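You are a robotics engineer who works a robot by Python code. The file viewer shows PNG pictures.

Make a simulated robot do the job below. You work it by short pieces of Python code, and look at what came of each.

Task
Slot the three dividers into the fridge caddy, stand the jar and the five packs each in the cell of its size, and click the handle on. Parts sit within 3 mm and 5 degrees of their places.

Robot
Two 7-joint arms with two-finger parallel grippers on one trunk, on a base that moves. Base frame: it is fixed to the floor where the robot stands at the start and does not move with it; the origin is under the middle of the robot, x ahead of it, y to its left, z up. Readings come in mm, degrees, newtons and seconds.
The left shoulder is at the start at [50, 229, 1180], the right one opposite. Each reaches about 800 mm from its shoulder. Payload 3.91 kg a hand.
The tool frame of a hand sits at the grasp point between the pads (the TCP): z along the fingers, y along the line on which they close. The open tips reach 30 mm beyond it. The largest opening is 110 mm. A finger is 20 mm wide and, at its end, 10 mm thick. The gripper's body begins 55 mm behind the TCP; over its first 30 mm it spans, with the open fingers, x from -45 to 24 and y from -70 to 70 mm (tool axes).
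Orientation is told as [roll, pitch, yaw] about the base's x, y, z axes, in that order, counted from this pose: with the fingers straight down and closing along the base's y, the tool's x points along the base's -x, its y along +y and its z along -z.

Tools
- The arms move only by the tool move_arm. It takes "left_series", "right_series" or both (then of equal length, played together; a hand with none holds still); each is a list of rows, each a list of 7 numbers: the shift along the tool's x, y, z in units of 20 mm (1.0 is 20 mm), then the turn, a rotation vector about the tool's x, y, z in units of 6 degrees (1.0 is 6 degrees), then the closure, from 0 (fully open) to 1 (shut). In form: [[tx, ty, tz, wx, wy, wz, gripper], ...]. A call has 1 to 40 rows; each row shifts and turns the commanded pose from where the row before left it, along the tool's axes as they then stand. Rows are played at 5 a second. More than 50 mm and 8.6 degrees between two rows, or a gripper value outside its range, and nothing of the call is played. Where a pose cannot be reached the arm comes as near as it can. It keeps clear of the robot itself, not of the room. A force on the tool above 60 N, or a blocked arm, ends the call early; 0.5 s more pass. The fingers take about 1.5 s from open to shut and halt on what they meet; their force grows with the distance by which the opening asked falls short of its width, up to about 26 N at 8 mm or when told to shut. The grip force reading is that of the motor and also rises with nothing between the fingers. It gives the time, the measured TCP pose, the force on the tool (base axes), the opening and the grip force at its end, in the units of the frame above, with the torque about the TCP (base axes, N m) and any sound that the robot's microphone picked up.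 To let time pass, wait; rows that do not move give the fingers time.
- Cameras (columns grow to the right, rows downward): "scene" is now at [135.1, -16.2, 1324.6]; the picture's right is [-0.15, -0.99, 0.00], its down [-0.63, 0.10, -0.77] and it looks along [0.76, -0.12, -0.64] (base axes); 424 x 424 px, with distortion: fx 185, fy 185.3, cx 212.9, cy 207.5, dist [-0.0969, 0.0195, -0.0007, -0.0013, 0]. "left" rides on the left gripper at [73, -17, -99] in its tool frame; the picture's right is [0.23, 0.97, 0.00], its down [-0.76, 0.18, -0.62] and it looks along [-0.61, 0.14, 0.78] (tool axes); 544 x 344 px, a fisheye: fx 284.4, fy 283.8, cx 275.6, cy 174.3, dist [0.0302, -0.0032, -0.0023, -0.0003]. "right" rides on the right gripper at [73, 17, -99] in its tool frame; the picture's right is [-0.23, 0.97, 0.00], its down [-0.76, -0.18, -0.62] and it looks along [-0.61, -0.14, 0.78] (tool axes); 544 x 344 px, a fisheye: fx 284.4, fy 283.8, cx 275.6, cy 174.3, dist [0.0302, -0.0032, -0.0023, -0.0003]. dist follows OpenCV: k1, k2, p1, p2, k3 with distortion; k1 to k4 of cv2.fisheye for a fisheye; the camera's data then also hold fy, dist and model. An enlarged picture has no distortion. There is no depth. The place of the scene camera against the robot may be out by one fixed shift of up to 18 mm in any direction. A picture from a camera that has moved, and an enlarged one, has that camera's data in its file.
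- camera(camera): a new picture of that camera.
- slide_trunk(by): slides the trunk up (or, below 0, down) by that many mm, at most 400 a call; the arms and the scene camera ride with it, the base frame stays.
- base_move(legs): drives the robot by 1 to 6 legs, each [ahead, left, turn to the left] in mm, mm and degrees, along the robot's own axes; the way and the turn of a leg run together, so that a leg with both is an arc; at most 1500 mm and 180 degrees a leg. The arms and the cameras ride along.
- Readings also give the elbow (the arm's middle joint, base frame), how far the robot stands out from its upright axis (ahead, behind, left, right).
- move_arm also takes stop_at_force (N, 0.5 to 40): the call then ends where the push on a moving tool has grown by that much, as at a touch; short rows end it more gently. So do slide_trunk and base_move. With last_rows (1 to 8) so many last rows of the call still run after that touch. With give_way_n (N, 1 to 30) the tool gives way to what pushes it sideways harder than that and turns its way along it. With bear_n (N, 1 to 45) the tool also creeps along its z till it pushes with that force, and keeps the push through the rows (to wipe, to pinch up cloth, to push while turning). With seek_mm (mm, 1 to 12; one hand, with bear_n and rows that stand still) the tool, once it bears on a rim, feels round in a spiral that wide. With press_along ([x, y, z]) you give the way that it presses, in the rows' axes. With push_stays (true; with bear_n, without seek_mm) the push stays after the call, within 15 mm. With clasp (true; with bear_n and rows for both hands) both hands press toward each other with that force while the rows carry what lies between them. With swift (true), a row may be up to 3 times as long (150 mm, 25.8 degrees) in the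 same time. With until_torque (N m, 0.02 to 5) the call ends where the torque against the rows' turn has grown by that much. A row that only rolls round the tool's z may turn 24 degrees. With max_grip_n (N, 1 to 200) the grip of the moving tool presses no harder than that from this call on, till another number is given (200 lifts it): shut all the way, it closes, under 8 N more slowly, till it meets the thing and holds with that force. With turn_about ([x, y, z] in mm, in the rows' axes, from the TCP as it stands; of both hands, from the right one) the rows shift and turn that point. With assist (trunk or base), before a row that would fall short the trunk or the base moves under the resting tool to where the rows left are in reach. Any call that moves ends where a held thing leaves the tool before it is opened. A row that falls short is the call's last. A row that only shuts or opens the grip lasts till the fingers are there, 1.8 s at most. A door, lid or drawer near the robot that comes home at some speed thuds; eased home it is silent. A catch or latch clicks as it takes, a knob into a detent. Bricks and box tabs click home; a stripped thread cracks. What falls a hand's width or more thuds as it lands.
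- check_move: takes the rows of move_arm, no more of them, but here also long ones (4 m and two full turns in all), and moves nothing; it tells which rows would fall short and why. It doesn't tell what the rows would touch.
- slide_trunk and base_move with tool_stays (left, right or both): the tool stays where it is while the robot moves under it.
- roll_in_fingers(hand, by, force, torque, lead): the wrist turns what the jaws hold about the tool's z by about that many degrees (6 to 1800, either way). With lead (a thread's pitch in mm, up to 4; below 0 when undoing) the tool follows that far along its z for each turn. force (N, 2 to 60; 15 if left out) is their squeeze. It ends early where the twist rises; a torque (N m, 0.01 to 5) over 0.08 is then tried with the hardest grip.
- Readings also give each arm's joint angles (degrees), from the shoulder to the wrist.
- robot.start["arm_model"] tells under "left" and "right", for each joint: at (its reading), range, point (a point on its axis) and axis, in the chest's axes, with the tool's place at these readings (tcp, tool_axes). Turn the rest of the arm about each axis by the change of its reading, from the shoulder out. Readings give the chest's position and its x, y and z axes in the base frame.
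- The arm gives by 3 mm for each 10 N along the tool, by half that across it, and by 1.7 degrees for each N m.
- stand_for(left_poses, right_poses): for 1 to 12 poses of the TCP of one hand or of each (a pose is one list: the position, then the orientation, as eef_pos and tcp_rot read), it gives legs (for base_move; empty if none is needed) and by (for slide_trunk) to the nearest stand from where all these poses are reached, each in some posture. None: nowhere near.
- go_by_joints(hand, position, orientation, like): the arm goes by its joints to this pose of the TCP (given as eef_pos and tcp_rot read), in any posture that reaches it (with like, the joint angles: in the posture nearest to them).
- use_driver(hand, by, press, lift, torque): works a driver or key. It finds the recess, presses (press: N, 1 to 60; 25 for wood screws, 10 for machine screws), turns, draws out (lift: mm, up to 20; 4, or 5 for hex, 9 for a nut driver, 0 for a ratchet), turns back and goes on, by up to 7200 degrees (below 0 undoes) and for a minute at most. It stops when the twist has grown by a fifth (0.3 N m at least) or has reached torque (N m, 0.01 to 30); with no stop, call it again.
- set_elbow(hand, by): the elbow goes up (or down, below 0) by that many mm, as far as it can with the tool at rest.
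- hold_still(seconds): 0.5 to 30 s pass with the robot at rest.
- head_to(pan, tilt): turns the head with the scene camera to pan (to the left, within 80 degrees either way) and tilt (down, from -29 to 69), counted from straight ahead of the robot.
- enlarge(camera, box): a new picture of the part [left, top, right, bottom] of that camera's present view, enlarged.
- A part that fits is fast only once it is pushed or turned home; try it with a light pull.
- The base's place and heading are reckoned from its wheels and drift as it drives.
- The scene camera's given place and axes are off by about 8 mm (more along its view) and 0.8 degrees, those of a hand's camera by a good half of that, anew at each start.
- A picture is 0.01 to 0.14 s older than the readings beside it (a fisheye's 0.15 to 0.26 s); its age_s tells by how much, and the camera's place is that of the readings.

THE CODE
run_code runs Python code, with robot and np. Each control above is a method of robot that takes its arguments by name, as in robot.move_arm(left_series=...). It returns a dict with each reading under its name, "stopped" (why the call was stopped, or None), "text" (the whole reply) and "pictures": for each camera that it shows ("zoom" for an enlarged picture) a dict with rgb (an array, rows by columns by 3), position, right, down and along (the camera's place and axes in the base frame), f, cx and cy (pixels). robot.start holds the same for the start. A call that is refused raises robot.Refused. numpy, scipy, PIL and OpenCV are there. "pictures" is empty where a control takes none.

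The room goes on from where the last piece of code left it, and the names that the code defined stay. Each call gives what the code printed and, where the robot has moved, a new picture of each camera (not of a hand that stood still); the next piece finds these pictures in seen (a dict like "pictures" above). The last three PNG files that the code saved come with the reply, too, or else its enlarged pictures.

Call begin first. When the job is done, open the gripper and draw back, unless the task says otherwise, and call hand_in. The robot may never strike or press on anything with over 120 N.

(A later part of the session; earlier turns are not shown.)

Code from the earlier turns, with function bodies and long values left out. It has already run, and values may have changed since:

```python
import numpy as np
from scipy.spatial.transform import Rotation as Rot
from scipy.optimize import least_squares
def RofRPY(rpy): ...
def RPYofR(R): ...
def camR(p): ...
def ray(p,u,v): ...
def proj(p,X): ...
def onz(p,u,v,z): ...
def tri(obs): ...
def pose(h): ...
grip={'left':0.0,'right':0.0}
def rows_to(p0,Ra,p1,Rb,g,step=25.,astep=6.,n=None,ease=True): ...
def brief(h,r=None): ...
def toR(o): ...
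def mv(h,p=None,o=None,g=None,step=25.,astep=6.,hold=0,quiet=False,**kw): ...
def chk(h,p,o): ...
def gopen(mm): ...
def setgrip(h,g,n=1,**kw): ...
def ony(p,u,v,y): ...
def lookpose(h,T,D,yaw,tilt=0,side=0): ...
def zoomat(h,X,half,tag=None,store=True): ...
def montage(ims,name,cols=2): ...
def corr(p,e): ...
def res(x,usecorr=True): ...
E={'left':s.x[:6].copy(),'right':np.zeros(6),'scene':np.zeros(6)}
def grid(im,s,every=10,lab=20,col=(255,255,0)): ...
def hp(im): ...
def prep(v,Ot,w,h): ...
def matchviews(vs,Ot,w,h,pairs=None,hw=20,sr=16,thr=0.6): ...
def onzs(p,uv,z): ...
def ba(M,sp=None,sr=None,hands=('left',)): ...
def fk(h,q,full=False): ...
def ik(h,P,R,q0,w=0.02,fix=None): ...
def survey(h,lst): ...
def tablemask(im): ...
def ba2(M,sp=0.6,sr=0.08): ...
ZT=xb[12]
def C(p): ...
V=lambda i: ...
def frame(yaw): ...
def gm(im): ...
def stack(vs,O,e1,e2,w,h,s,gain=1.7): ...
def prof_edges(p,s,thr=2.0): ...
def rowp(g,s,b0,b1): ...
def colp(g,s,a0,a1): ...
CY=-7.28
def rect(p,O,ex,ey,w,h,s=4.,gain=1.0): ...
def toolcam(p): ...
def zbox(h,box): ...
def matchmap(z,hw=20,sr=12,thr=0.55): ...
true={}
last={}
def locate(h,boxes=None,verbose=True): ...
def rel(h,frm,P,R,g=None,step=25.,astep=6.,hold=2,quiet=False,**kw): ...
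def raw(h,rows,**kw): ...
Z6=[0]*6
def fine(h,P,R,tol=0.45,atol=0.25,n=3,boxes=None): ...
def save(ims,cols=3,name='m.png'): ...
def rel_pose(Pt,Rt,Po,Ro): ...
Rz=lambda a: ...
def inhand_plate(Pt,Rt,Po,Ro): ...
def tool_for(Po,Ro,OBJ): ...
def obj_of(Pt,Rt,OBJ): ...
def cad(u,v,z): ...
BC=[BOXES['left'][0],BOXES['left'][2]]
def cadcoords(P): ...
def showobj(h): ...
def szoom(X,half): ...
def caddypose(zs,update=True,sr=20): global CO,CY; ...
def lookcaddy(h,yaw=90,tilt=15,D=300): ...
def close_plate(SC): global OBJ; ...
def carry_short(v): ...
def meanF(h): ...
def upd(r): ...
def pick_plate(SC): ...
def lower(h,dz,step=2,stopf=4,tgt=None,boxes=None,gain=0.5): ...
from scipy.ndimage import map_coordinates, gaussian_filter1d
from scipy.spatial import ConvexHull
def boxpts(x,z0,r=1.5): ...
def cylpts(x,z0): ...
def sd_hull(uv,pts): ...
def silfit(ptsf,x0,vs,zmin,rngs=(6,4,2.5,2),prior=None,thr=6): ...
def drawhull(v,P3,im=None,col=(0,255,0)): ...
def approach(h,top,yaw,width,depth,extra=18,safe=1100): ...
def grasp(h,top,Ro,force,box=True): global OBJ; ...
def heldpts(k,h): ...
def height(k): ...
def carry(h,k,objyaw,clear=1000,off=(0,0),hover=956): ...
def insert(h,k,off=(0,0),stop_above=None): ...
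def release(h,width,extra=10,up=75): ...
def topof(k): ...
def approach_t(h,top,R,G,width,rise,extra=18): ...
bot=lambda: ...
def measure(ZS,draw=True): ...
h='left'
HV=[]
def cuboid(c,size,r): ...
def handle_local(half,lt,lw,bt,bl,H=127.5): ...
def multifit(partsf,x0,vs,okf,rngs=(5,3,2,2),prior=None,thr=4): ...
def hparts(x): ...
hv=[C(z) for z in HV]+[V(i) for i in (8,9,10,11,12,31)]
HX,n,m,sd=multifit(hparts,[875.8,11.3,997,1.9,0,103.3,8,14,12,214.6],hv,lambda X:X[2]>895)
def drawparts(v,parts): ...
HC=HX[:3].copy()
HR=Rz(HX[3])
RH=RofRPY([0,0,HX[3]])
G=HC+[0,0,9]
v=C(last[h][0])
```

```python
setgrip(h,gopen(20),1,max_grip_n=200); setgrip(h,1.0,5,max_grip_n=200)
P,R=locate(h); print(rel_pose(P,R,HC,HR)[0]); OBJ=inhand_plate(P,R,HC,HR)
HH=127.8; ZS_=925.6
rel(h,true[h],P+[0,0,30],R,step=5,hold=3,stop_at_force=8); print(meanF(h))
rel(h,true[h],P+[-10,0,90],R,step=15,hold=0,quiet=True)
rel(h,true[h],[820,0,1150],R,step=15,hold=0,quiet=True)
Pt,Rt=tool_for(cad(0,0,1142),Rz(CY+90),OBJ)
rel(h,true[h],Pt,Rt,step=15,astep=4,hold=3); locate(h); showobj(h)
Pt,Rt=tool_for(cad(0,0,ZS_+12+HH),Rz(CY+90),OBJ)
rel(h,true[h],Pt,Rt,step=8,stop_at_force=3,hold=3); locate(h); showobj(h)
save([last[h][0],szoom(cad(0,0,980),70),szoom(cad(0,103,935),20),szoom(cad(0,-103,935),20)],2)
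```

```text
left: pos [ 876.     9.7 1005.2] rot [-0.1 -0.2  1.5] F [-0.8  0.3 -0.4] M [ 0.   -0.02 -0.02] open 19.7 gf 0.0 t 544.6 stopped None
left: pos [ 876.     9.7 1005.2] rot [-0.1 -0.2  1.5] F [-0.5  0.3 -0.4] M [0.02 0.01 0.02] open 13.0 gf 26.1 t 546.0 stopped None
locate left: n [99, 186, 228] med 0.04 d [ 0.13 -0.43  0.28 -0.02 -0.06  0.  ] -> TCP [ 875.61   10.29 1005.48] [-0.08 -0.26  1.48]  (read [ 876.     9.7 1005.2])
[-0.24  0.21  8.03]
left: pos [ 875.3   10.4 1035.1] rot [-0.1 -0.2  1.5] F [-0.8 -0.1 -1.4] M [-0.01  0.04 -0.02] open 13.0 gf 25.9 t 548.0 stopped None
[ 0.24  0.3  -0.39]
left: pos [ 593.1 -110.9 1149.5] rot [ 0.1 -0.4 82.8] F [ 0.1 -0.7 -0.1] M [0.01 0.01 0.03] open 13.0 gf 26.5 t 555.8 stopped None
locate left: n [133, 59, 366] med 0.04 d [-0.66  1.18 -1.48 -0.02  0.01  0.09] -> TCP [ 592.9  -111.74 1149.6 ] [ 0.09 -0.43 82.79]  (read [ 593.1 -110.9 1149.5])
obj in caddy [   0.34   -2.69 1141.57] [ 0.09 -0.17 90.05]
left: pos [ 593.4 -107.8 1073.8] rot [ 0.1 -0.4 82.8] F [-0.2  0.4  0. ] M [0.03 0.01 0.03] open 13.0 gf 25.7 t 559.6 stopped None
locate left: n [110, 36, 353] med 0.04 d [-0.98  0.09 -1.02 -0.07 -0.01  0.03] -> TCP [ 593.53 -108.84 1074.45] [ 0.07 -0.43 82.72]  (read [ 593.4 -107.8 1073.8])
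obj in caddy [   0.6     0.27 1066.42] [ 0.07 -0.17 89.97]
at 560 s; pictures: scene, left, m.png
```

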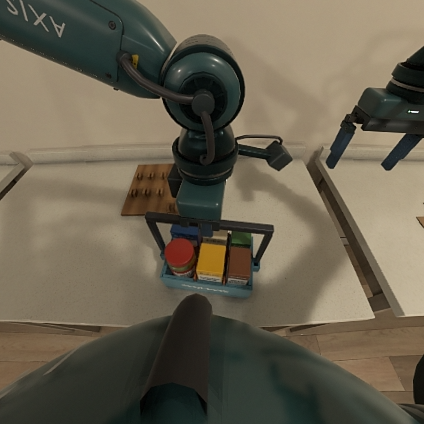

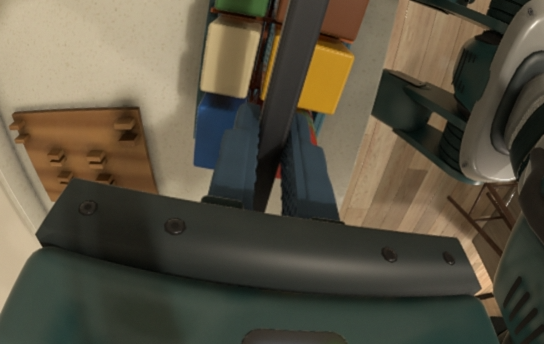

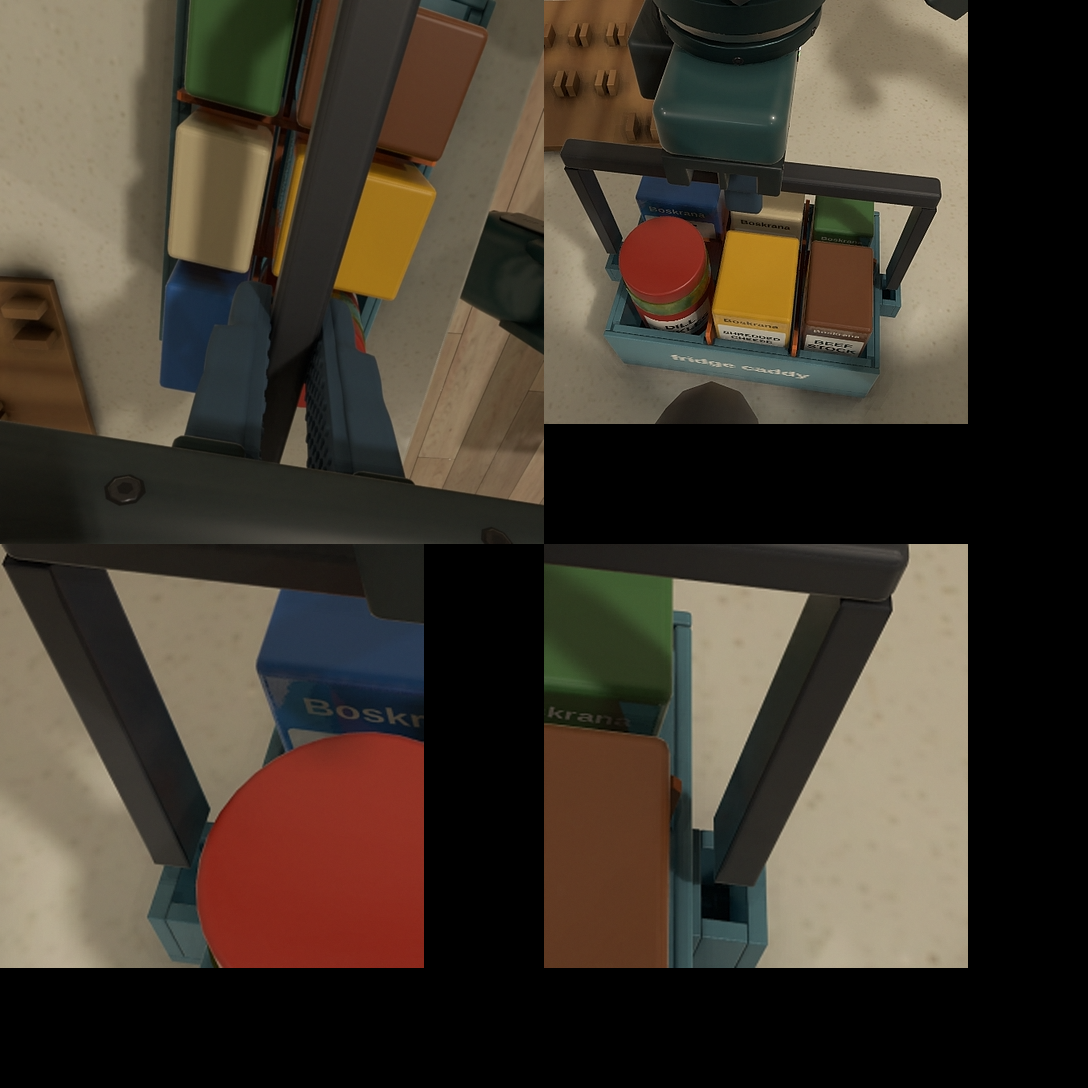

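```python
def regscene(extra=()):
    zs=[szoom(X_,45) for X_ in ([600,120,ZT],[620,-330,ZT],[780,-200,ZT])]
    for it,sr in enumerate((44,8)):
        ms=[matchmap(z,sr=sr,thr=0.5) for z in zs]; D=np.concatenate([m[0] for m in ms]); X=np.concatenate([m[1] for m in ms])
        q=C(zs[0]); P0_,R0_=q['position'],camR(q)
        cam=lambda x:(P0_+x[:3],Rot.from_rotvec(np.radians(x[3:])).as_matrix()@R0_)
        def f(x):
            P,R=cam(x); d=D@R.T; return np.r_[((P+d*((ZT-P[2])/d[:,2])[:,None])-X)[:,:2].ravel()/0.25,x[:3]/10,x[3:]/1]
        x=np.zeros(6)
        for fs in (40,10,2): s=least_squares(f,x,loss='cauchy',f_scale=fs); x=s.x
        for z in zs: z['ref']=cam(x)
        if it==0: x1=x
    print('scene reg',[len(m[0]) for m in ms],x1,round(np.median(abs(s.fun[:-6]))*0.25,2))
    if not E['scene'].any():
        z=zs[0]; R=camR(z); E['scene']=np.r_[R.T@(z['ref'][0]-z['position']),np.degrees(Rot.from_matrix(R.T@z['ref'][1]).as_rotvec())]
    out=[]
    for X_,half in extra: z=szoom(X_,half); z['ref']=zs[0]['ref']; out.append(z)
    return out
def sockparts():
    R=Rz(CY); return [cad(0,s*103.35,925.6)+cuboid([0,0,-0.1],[15.5,9.5,0.2],0.01)@R.T for s in (1,-1)]
SZ=regscene([(cad(0,103,950),24),(cad(0,-103,950),24)])
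def heldparts(d=np.zeros(6)):
    Po,Ro=obj_of(*true['left'],OBJ); Ro2=Ro@Rot.from_rotvec(np.radians(d[3:6])).as_matrix()
    return [Po+Ro@d[:3]+L@Ro2.T for L in handle_local(103.3,8.3,13.8,12,214.2,HH)]
save([drawparts(C(z),heldparts()+sockparts()) for z in SZ],2)
for T,yaw,tilt,D in [(cad(0,-103,945),83,-15,270),(cad(0,-60,945),165,-25,310)]:
    p,R=lookpose('right',T,D,yaw,tilt); print(p,end=' '); chk('right',p,R)
```

```text
scene reg [374, 377, 236] [ 14.34 -10.21   9.16   0.42  -0.49   0.64] 0.04
[ 561.68 -286.25 1073.17] every row is in reach
[ 706.29 -213.86 1083.29] every row is in reach
at 560 s; pictures: scene, m.png
```

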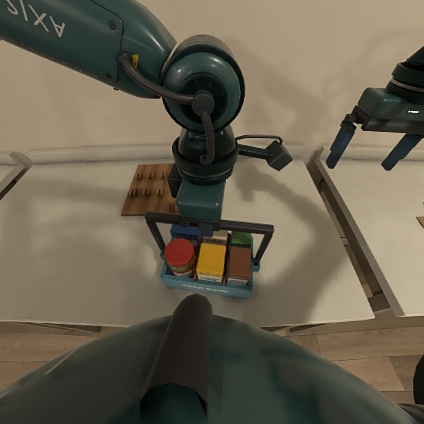

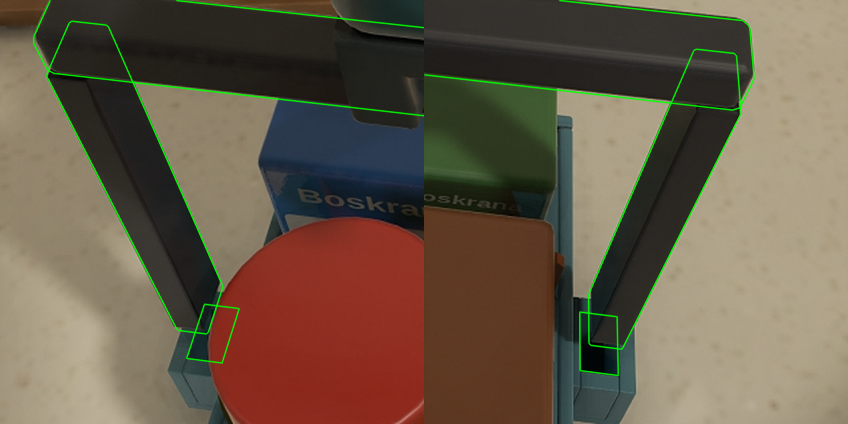

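```python
p,R=lookpose('right',cad(0,-103,950),330,83,-28); print(p); r=chk('right',p,R)
if 'every row' in r['text']:
    mv('right',[p[0]+40,p[1]-60,1120],[0,0,83],step=25,astep=8,quiet=True); mv('right',p,R,hold=3,step=15)
def observe():
    locate('left',verbose=False); showobj('left'); locate('right')
    zr=zoomat('right',cad(0,-103,965),50,store=False); zr['ref']=last['right'][0]['ref']
    zs=regscene([(cad(0,103,950),24),(cad(0,-103,950),24)])+[zr]
    vs=[C(z) for z in zs]
    d,n,m,sd=multifit(heldparts,np.zeros(6),vs,lambda X:X[2]>927,rngs=(4,2.5,2),prior=[1,1,1,1,1,1])
    parts=heldparts(d); print('d',d,n,round(m,2))
    for L in parts[1:]: b=L[np.argsort(L[:,2])[:24]]; c=b.mean(0); c[2]=b[:,2].min(); print('  foot',cadcoords(c))
    save([drawparts(v,parts+sockparts()) for v in vs],3); return d
d=observe()
```

```text
[ 546.87 -359.58 1093.27]
every row is in reach
right: pos [ 549.2 -360.2 1092.2] rot [  0.1 -27.8  82.9] F [ 0.5  1.  -0.7] M [-0.02  0.    0.02] open 110.0 gf 0.1 t 564.1 stopped None
obj in caddy [   0.77    0.32 1066.67] [ 0.07 -0.15 90.01]
locate right: n [276, 357, 3] med 0.06 d [-0.13 -0.86 -0.69  0.02  0.02  0.02] -> TCP [ 548.86 -360.51 1091.91] [  0.09 -27.86  82.72]  (read [ 549.2 -360.2 1092.2])
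scene reg [370, 376, 236] [-0.04  0.02 -0.17  0.01 -0.02  0.01] 0.04
d [-0.05 -0.01  0.31  0.08 -0.01  0.05] 484 0.37
  foot [  0.36 103.92 939.43]
  foot [   0.56 -102.68  938.88]
at 564 s; pictures: scene, right, m.png
```

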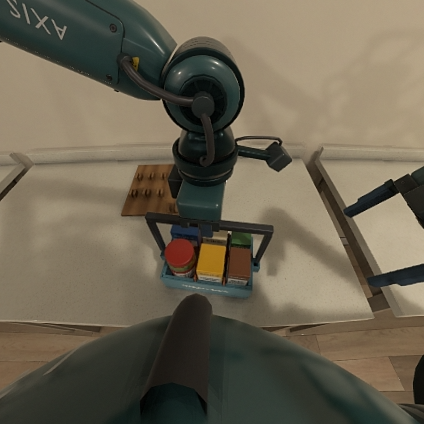

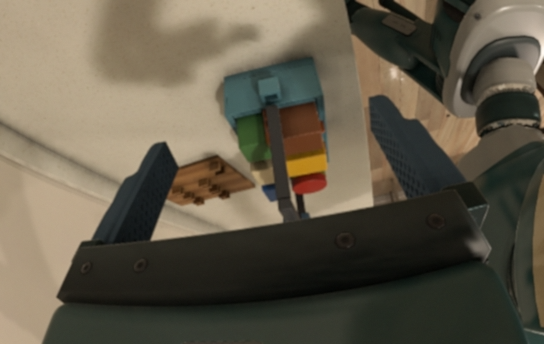

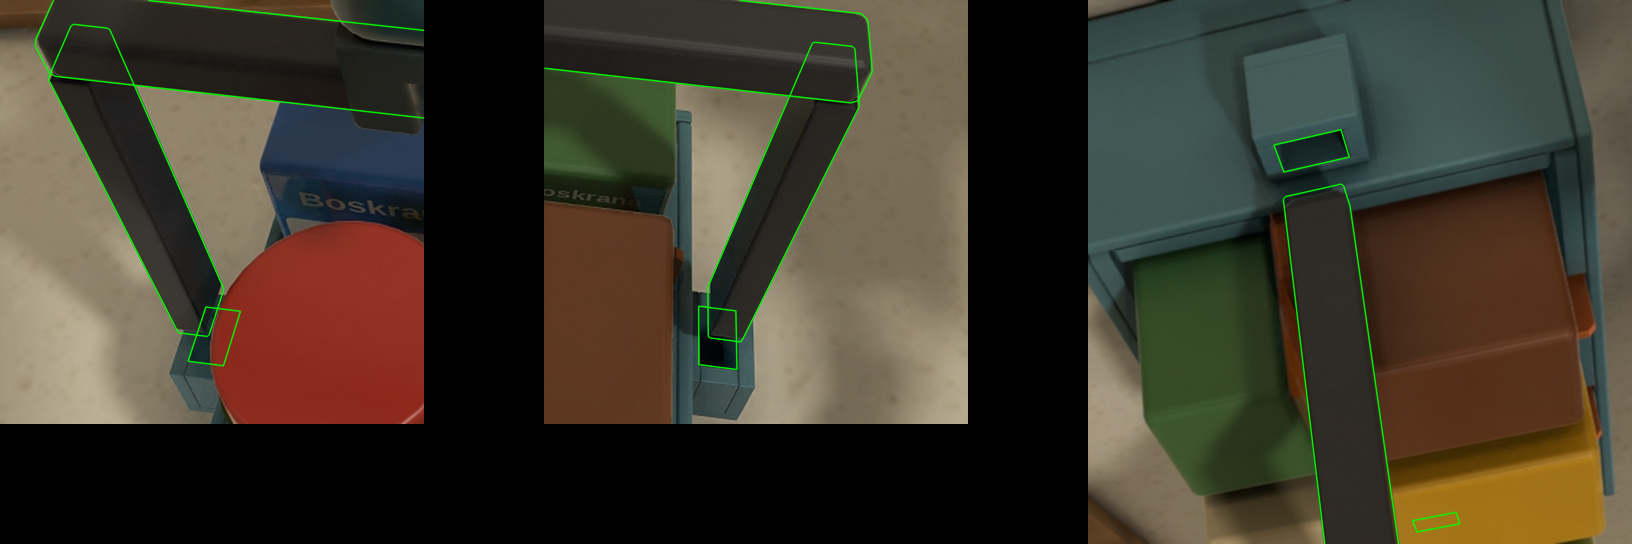

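```python
h='left'
OBJ=(OBJ[0]+OBJ[1]@d[:3],OBJ[1]@Rot.from_rotvec(np.radians(d[3:6])).as_matrix())
def feet():
    Po,Ro=obj_of(*true[h],OBJ); f=[cadcoords(Po+Ro@np.array([s*103.35,0,-HH]))-[0,s*103.35,0] for s in (1,-1)]; print('  feet',f[0],f[1]); return (f[0]+f[1])/2
def feet_to(z,gain=0.7,step=2,stopf=3):
    f=feet(); P,R=true[h]; ex,ey=frame(CY)
    r=rel(h,true[h],P-gain*(f[0]*ex+f[1]*ey)+[0,0,z-f[2]],R,step=step,stop_at_force=stopf,hold=3); locate(h,BC,verbose=False); return r
r=feet_to(ZS_+2.5); f=feet()
for i in range(3):
    if np.abs(f[:2]).max()<0.4: break
    r=feet_to(f[2],gain=0.5); f=feet()
d=observe()
```

```text
feet [  0.36   0.62 939.46] [  0.56   0.62 938.91]
left: pos [ 593.4 -108.7 1063.4] rot [ 0.1 -0.4 82.8] F [ 0.8  0.9 -1.3] M [-0.02  0.01  0.  ] open 13.0 gf 25.6 t 566.1 stopped None
  feet [  0.46  -0.23 928.11] [  0.61  -0.25 927.56]
  feet [  0.46  -0.23 928.11] [  0.61  -0.25 927.56]
left: pos [ 593.4 -108.7 1063.5] rot [ 0.1 -0.4 82.8] F [-0.3 -0.6 -0.7] M [-0.04 -0.02  0.  ] open 13.0 gf 26.1 t 567.1 stopped None
  feet [  0.49  -0.3  928.22] [  0.66  -0.31 927.71]
  feet [  0.49  -0.3  928.22] [  0.66  -0.31 927.71]
left: pos [ 593.4 -108.7 1063.5] rot [ 0.1 -0.4 82.8] F [ 0.  -0.2 -0.9] M [0.02 0.02 0.02] open 13.0 gf 26.0 t 568.1 stopped None
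  feet [  0.49  -0.3  928.21] [  0.65  -0.31 927.7 ]
  feet [  0.49  -0.3  928.21] [  0.65  -0.31 927.7 ]
left: pos [ 593.2 -110.2 1063.5] rot [ 0.1 -0.4 82.8] F [-0.3  0.3 -0.4] M [0.   0.03 0.01] open 13.0 gf 26.3 t 569.1 stopped None
  feet [ -0.46  -0.44 928.05] [ -0.3   -0.43 927.52]
obj in caddy [  -0.05   -0.78 1055.57] [ 0.14 -0.16 90.04]
locate right: n [276, 352, 2] med 0.05 d [ 0.92 -0.65 -0.5   0.04  0.01 -0.08] -> TCP [ 549.31 -359.77 1092.1 ] [  0.11 -27.81  82.69]  (read [ 550.  -359.4 1091.9])
scene reg [372, 379, 241] [-0.1  -0.12 -0.17  0.01 -0.02  0.01] 0.04
d [-0.03 -0.03 -0.14  0.05 -0.02 -0.01] 537 0.35
  foot [ -0.51 102.87 927.91]
  foot [  -0.39 -103.72  927.29]
at 569 s; pictures: scene, left, m.png
```

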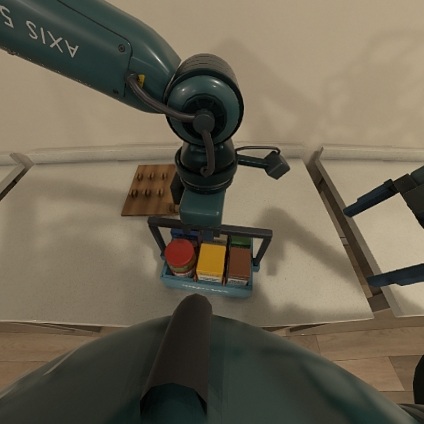

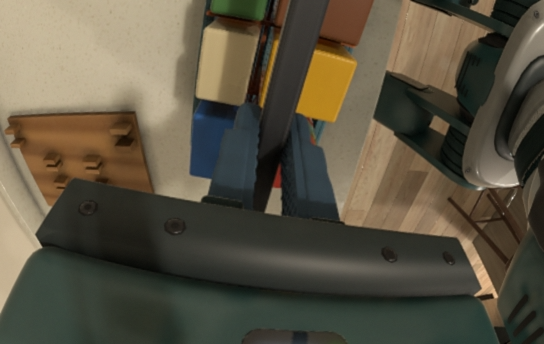

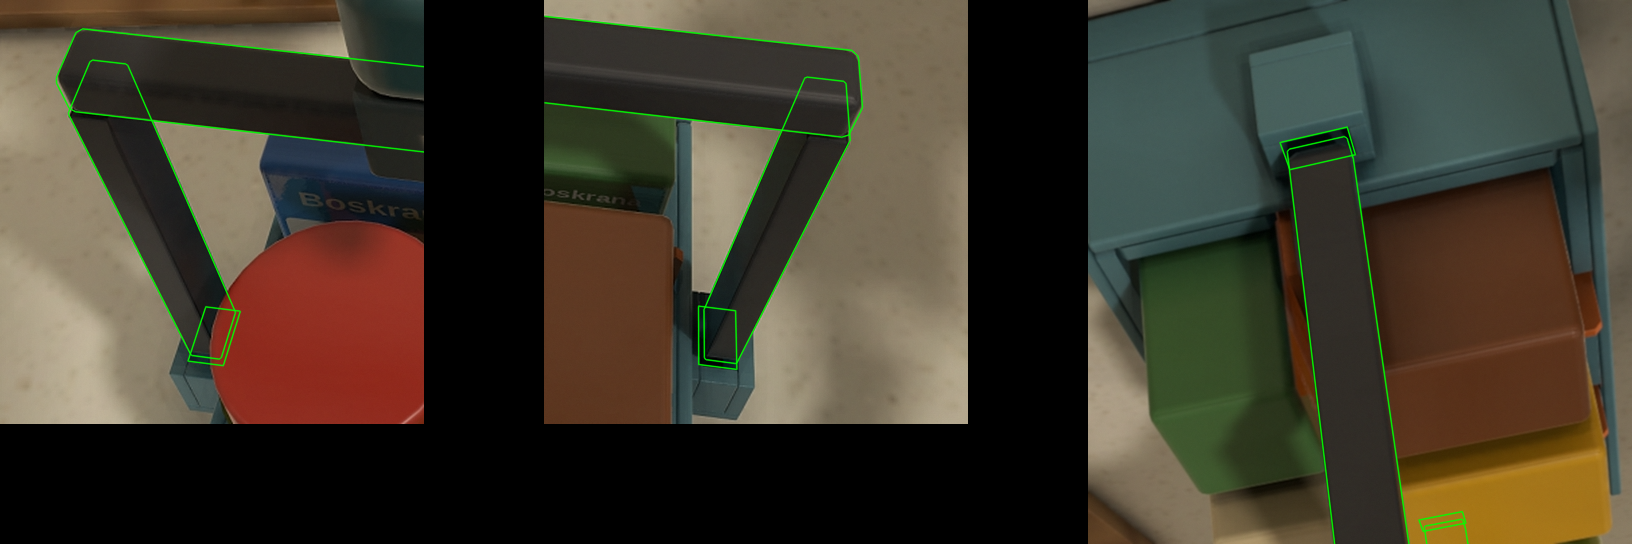

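```python
r=feet_to(ZS_-6,gain=0.5,step=1,stopf=3); f=feet(); print(meanF(h))
d=observe()
```

```text
feet [ -0.44  -0.43 928.06] [ -0.28  -0.42 927.49]
left: pos [ 591.7 -107.7 1055.8] rot [ 0.  -0.4 82.7] F [-0.1 -0.4 -0.1] M [-0.02 -0.01  0.  ] open 13.0 gf 25.8 t 571.7 stopped None
  feet [ -1.02   0.49 920.34] [ -0.97   0.5  919.77]
[ 0.07  0.17 -0.7 ]
obj in caddy [  -0.79    0.11 1047.8 ] [ 0.09 -0.17 90.01]
locate right: n [274, 352, 3] med 0.06 d [ 0.82 -0.6  -0.5   0.03 -0.01 -0.1 ] -> TCP [ 549.38 -359.73 1092.22] [  0.06 -27.81  82.69]  (read [ 550.1 -359.4 1092. ])
scene reg [375, 379, 249] [ 0.   -0.09 -0.01  0.01  0.    0.  ] 0.04
d [ 0.12 -0.14 -0.08  0.08  0.03 -0.05] 532 0.33
  foot [ -0.96 103.85 920.14]
  foot [  -1.11 -102.74  919.64]
at 572 s; pictures: scene, left, m.png
```

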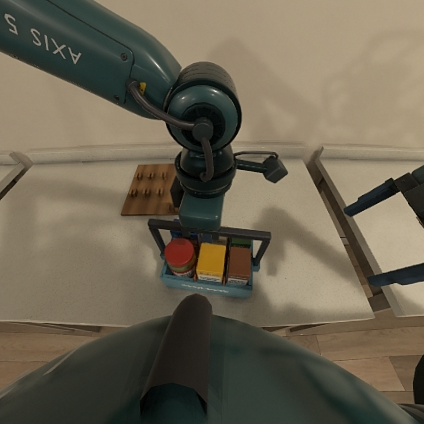

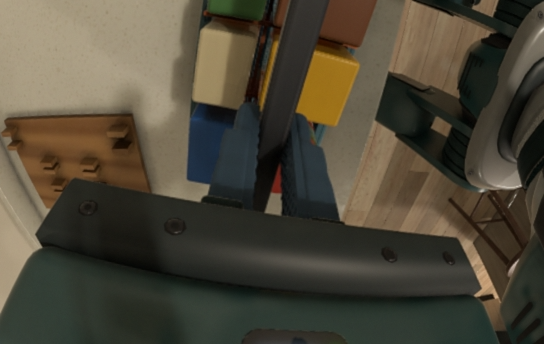

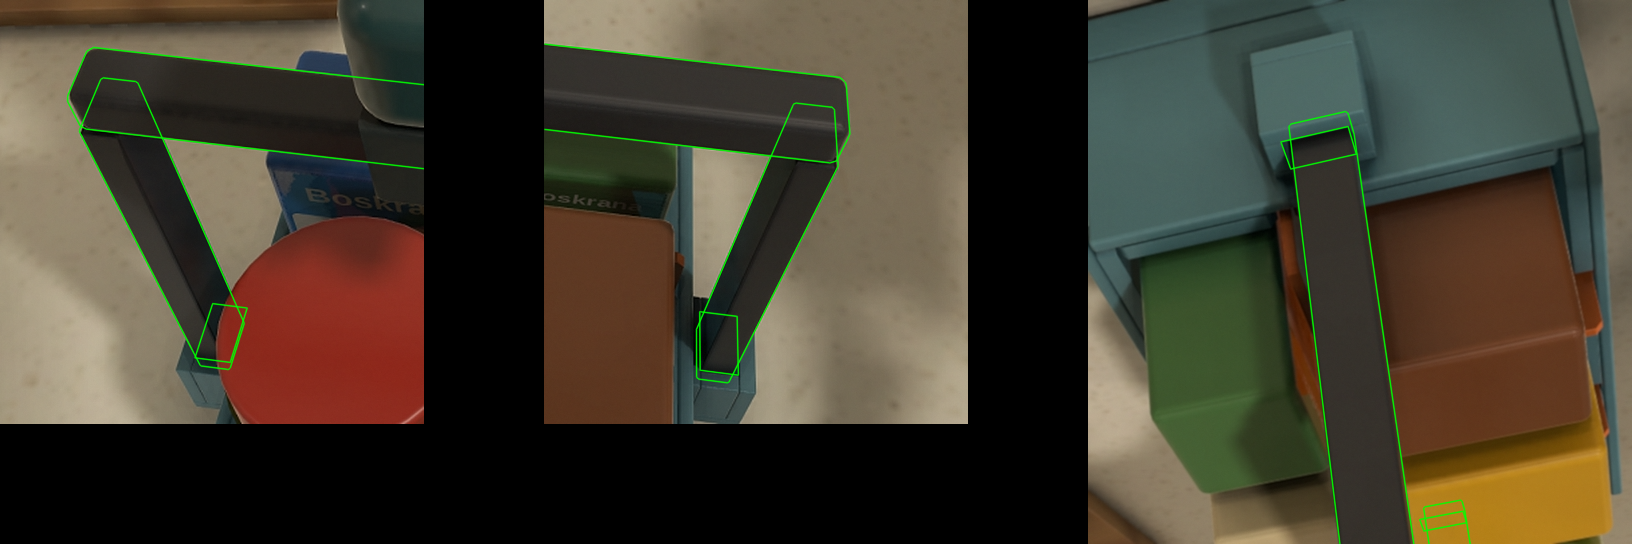

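```python
r=feet_to(911,gain=0.7,step=1.5,stopf=5); f=feet(); print(meanF(h))
if not r['stopped']:
    r=feet_to(899,gain=0.5,step=1,stopf=5); f=feet(); print(meanF(h))
print(r['text'][:900])
save([szoom(cad(0,0,980),70)])
```

```text
feet [ -1.02   0.49 920.29] [ -0.96   0.5  919.7 ]
left: pos [ 591.5 -109.3 1045.8] rot [ 0.1 -0.4 82.8] F [ 0.5 -0.9 -1. ] M [ 0.02 -0.02  0.02] open 13.0 gf 26.1 t 573.9 stopped None
  feet [ -0.81  -0.47 911.04] [ -0.63  -0.47 910.49]
[-0.03 -0.23 -0.73]
  feet [ -0.81  -0.47 911.04] [ -0.63  -0.47 910.49]
left: pos [ 592.5 -109.3 1041.6] rot [ 0.  -0.3 82.8] F [-0.2  0.1  0.7] M [-0.09  0.07  0.  ] open 13.0 gf 26.2 t 576.1 stopped stopped in row 8 (left hand): the force on the tool changed by as much as was asked; the commanded pose now lies on the row's line, as far along as the tool got
   >> heard: snap
  feet [ -0.44  -0.25 906.41] [ -0.21  -0.25 906.33]
[-0.2  0.1  0.7]
t: 576.1
left_eef_pos: [592.5, -109.3, 1041.6]
left_tcp_rot: [0.0, -0.3, 82.8]
left_wrist_force: [-0.2, 0.1, 0.7]
left_moment: [-0.09, 0.07, 0.0]
left_opening: 13.0
left_gripper_force: 26.2
left_joint angles: [131.4, 9.5, -116.5, 118.7, -57.6, 58.9, -7.1]
left_elbow: [575.9, 151.8, 1376.1]
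right_eef_pos: [549.9, -359.4, 1092.0]
right_tcp_rot: [0.1, -27.8, 82.9]
right_wrist_force: [-1.0, 0.0, 0.5]
right_moment: [-0.01, -0.01, 0.03]
right_opening: 110.0
right_gripper_force: 0.1
right_joint angles: [134.6, 95.3, -112.2, 141.1, 120.7, -83.4, -32.6]
right_elbow: [337.0, -651.6, 1168.0]
left joints allow a turn about the tool's z of: [170.0, -170.0]
trunk travel left (down, up): [-401.0, 102.0]
robot x, y, heading: [287.2, -110.1, -0.1]
stands out: [363.0, 295.0, 331.0, 603.0]
chest position: [288.4, -108.7, 1182.0]
chest axes: [[1.0, -0.0015, 0.0001], [0.0015, 1.0, -0.0001], [-0.0001, 0.0001,
at 576 s; pictures: scene, left, m.png
```

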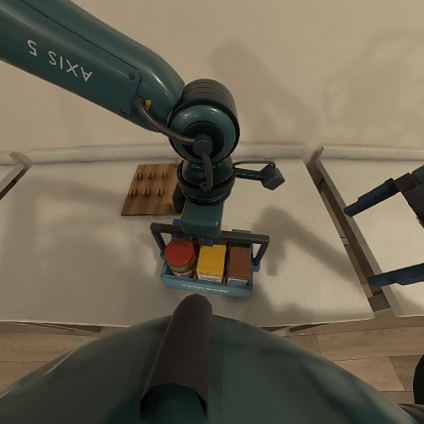

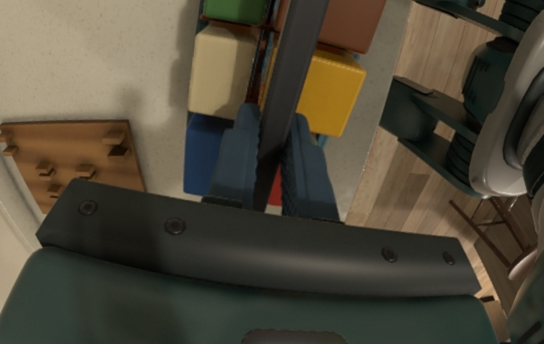

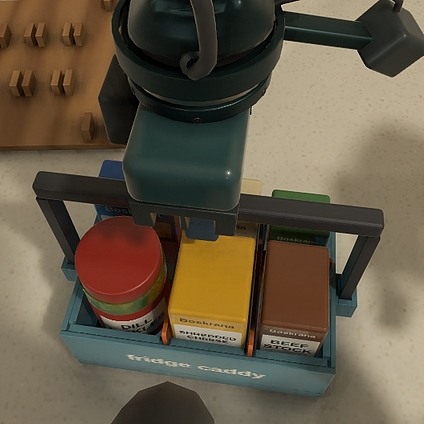

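```python
for i in range(3):
    r=raw(h,[[0,0,0.05,0,0,0]]*2+[Z6]*3); brief(h,r); locate(h,BC,verbose=False); feet(); print(meanF(h))
    if meanF(h)[2]>14: break
n=2*(i+1)
r=raw(h,[[0,0,-0.05,0,0,0]]*n+[Z6]*3); brief(h,r); locate(h,BC,verbose=False); feet(); print(meanF(h))
pulled=0
for i in range(4):
    r=raw(h,[[0,0,-0.04,0,0,0]]+[Z6]*3); pulled+=0.8; brief(h,r); locate(h,BC,verbose=False); feet(); print(meanF(h))
    if meanF(h)[2]<-4.5: break
r=raw(h,[[0,0,pulled/20,0,0,0]]+[Z6]*3); brief(h,r); locate(h,BC,verbose=False); feet(); print(meanF(h))
d=observe()
```

```text
left: pos [ 592.5 -109.3 1041.6] rot [ 0.  -0.3 82.8] F [-0.4  0.2  4. ] M [-0.01  0.05  0.01] open 13.0 gf 25.9 t 577.1 stopped None
  feet [ -0.46  -0.24 906.42] [ -0.22  -0.24 906.32]
[-0.28  0.82  2.91]
left: pos [ 592.5 -109.3 1041.6] rot [ 0.  -0.3 82.8] F [-2.2  2.3 11.3] M [-0.04 -0.02  0.03] open 13.0 gf 25.6 t 578.2 stopped None
  feet [ -0.46  -0.25 906.41] [ -0.22  -0.24 906.32]
[-2.22  2.11 10.5 ]
left: pos [ 592.5 -109.3 1041.6] rot [ 0.  -0.3 82.8] F [ 0.2  3.  12.5] M [-0.01  0.04 -0.03] open 13.0 gf 25.7 t 579.3 stopped None
  feet [ -0.46  -0.26 906.43] [ -0.18  -0.25 906.31]
[-0.18  2.54 13.29]
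left: pos [ 592.5 -109.3 1041.6] rot [ 0.  -0.3 82.8] F [ 0.  -0.1  0.3] M [-0.1  -0.07  0.  ] open 13.0 gf 26.0 t 581.2 stopped None
  feet [ -0.51  -0.24 906.46] [ -0.22  -0.24 906.28]
[-0.27  0.3  -0.41]
left: pos [ 592.5 -109.3 1041.6] rot [ 0.  -0.3 82.8] F [-0.2  0.1 -3.9] M [-0.09 -0.09  0.07] open 13.0 gf 25.9 t 582.1 stopped None
  feet [ -0.51  -0.22 906.47] [ -0.26  -0.22 906.27]
[-0.22  0.09 -3.17]
left: pos [ 592.5 -109.3 1041.6] rot [ 0.  -0.3 82.8] F [-1.4 -0.3 -7.1] M [-0.11 -0.13  0.03] open 13.0 gf 25.9 t 583.0 stopped None
  feet [ -0.54  -0.17 906.42] [ -0.32  -0.17 906.28]
[-0.6  -0.07 -6.81]
left: pos [ 592.5 -109.3 1041.6] rot [ 0.  -0.3 82.8] F [-0.1 -0.3  0.4] M [ 0.05  0.18 -0.05] open 13.0 gf 26.1 t 583.9 stopped None
  feet [ -0.54  -0.18 906.42] [ -0.31  -0.2  906.23]
[-0.58  0.63 -0.91]
obj in caddy [  -0.16   -0.33 1034.12] [ 0.11 -0.06 90.06]
locate right: n [277, 358, 2] med 0.05 d [ 1.   -0.6  -0.44  0.03  0.   -0.08] -> TCP [ 549.3  -359.63 1092.14] [  0.09 -27.79  82.7 ]  (read [ 549.5 -359.2 1092.2])
scene reg [388, 390, 224] [-0.01 -0.13 -0.04  0.01 -0.    0.  ] 0.04
d [ 0.06 -0.   -0.04 -0.09  0.07 -0.06] 471 0.36
  foot [ -0.22 103.04 906.26]
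  foot [  -0.2  -103.58  906.29]
at 584 s; pictures: scene, m.png
```

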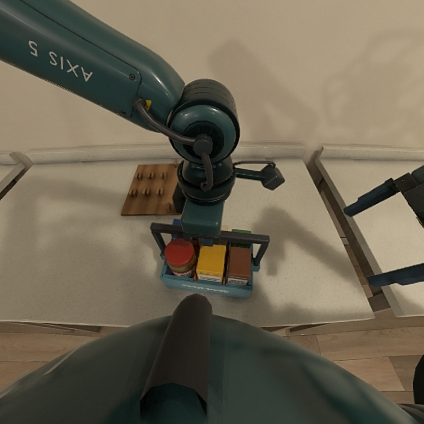

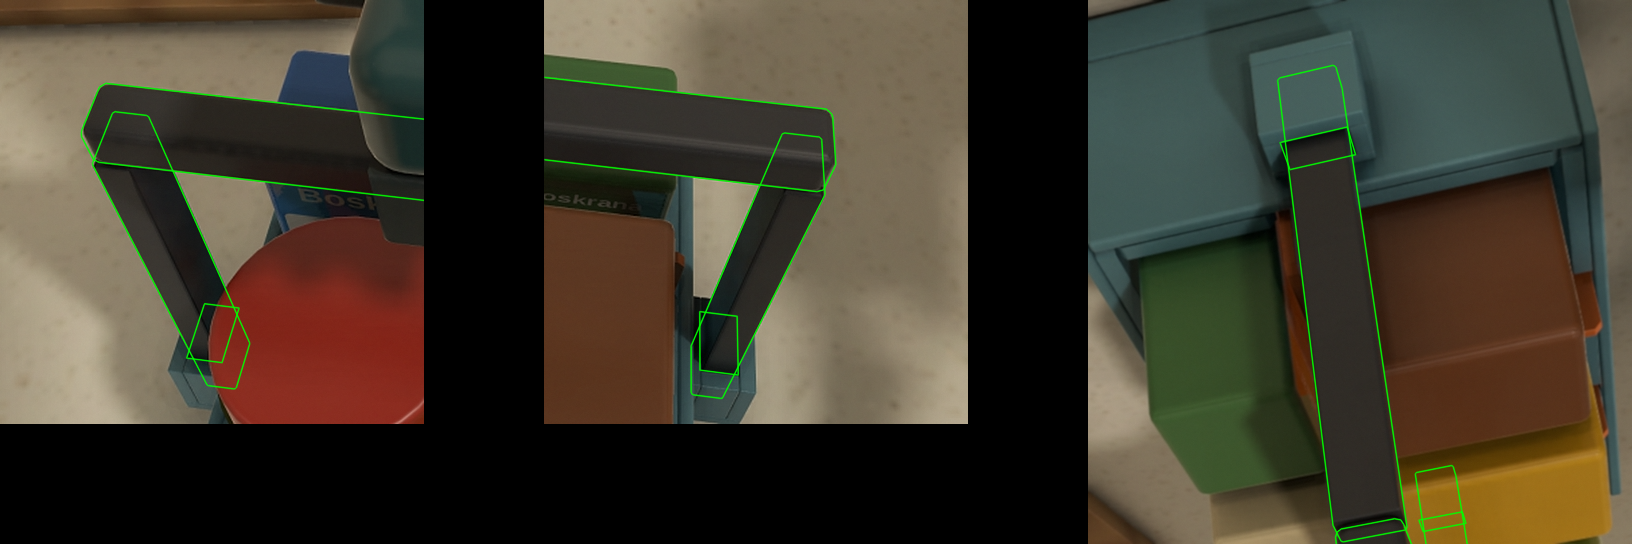

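```python
setgrip(h,gopen(40),4)
P,R=true[h]; rel(h,true[h],P+[0,0,40],R,step=6,hold=0,quiet=True,stop_at_force=4); rel(h,true[h],P+[0,0,110],R,step=20,quiet=True)
grip[h]=0.; ZS=[]
for yaw,tilt in ((90,20),(175,5),(0,10)):
    p,R=lookpose(h,cad(0,0,960),325,yaw+CY,tilt); r=chk(h,p,R)
    if 'every row' not in r['text']: continue
    mv(h,p,R,hold=3,quiet=True,step=30,astep=8); locate(h); ZS.append(last[h][0])
caddypose(ZS); ims=measure(ZS)
mv('left',[660,200,1180],[0,0,0],step=30,astep=8,hold=1)
mv('right',[620,-430,1180],[0,0,30],step=30,astep=8,hold=2)
save(ims+[szoom(cad(0,0,960),62)],2)
```

```text
left: pos [ 592.5 -109.3 1041.6] rot [ 0.  -0.3 82.8] F [-0.1  0.  -0.3] M [0.   0.02 0.01] open 40.1 gf 0.1 t 585.3 stopped None
every row is in reach
locate left: n [225, 92, 370] med 0.05 d [-2.08 -0.54  1.69 -0.01 -0.14 -0.03] -> TCP [ 607.41 -105.37 1163.65] [ 0.01 20.15 82.69]  (read [ 608.4 -105.  1164.4])
every row is in reach
locate left: n [122, 457, 446] med 0.04 d [-1.31 -0.5   0.65  0.03  0.07  0.06] -> TCP [ 641.07 -105.62 1159.11] [ -0.2    4.99 167.85]  (read [ 640.5 -103.6 1159.3])
every row is in reach
locate left: n [147, 441, 372] med 0.05 d [ 0.23 -0.11 -0.73 -0.03  0.16 -0.05] -> TCP [ 561.87 -121.28 1159.54] [-0.09 10.04 -7.38]  (read [ 561.  -121.5 1160.2])
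caddy shift (u,v,yaw) [-0.02  0.01 -0.02] n 5 res 0.08
  caddy now [ 592.91 -108.72  931.2 ] -7.28 moved from start [-0.02  0.04  0.  ]
jar off [0.48 0.33] bottom 876.1 93 0.22
yellow off [-1.5 -0.3] yaw -0.05 bottom 876.8 110 0.24
brown off [ 0.85 -0.36] yaw -0.19 bottom 877.5 72 0.31
blue off [-0.84 -0.03] yaw -0.36 bottom 876.1 93 0.25
cream off [-0.14 -0.93] yaw -0.84 bottom 876.3 100 0.26
green off [-1.52  0.04] yaw 0.1 bottom 877.8 65 0.26
left: pos [ 659.7  199.8 1179.6] rot [0.  0.1 0. ] F [-0.6  0.8 -0.6] M [ 0.    0.02 -0.01] open 109.6 gf 0.1 t 601.1 stopped None
right: pos [ 620.3 -431.  1180.1] rot [-0.2  0.  29.8] F [ 0.2 -0.2  0.1] M [ 0.   -0.01  0.  ] open 110.0 gf 0.2 t 603.3 stopped None
at 603 s; pictures: scene, right, left, m.png
```

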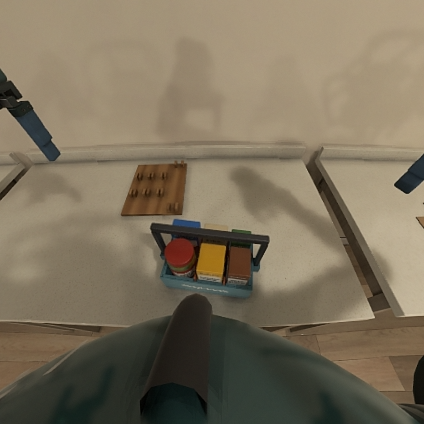

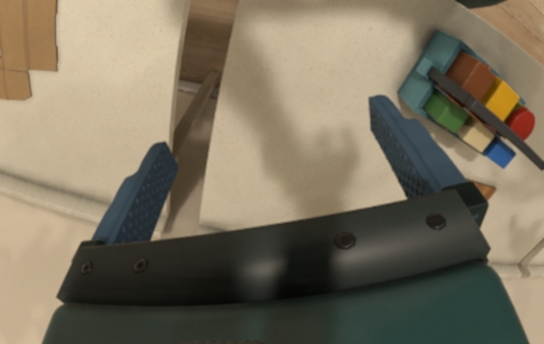

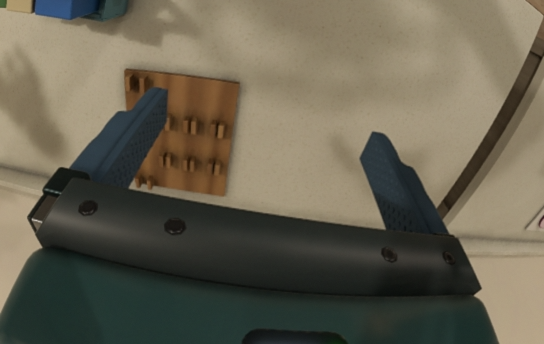

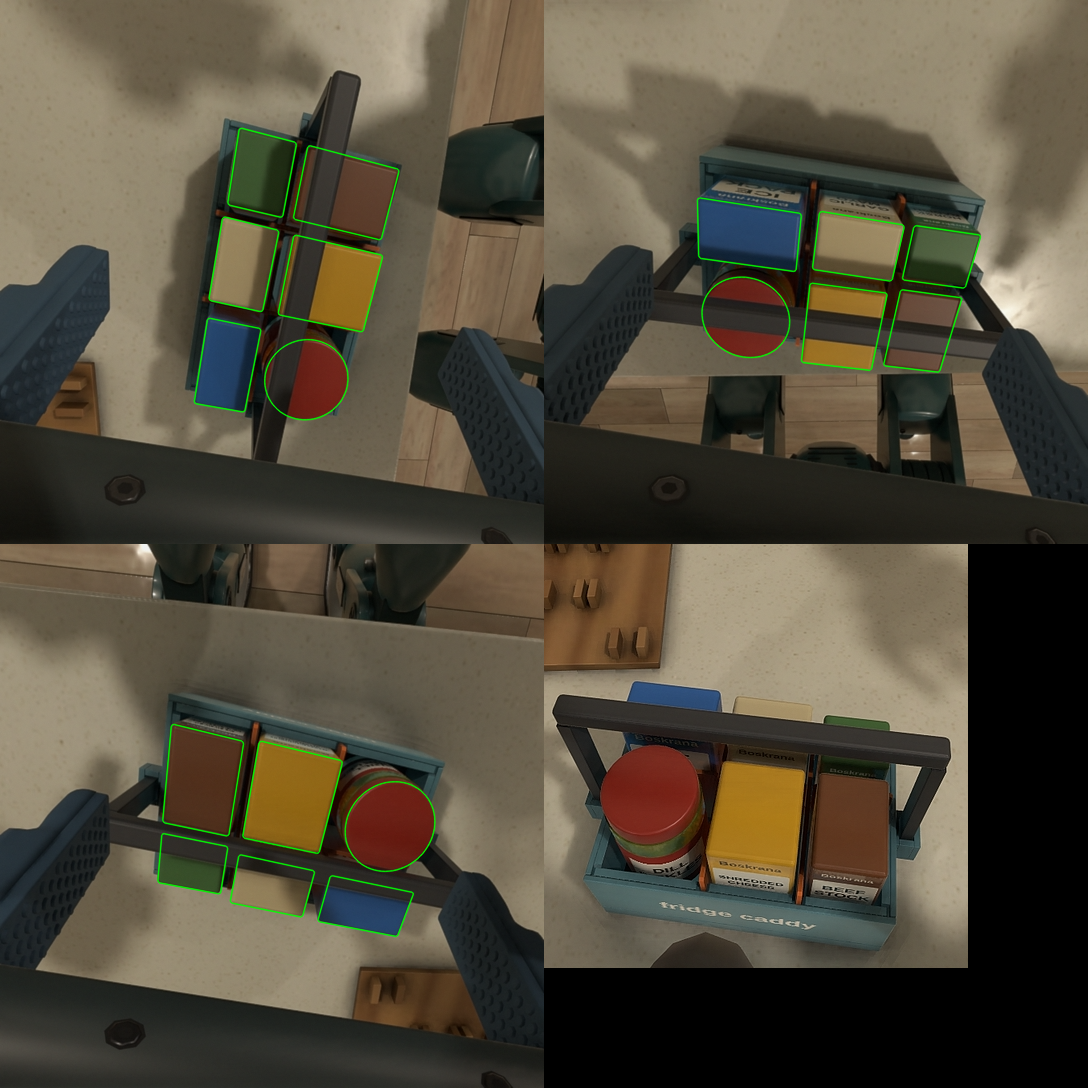

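Request:
hand_in()

```text
Handed in.
```

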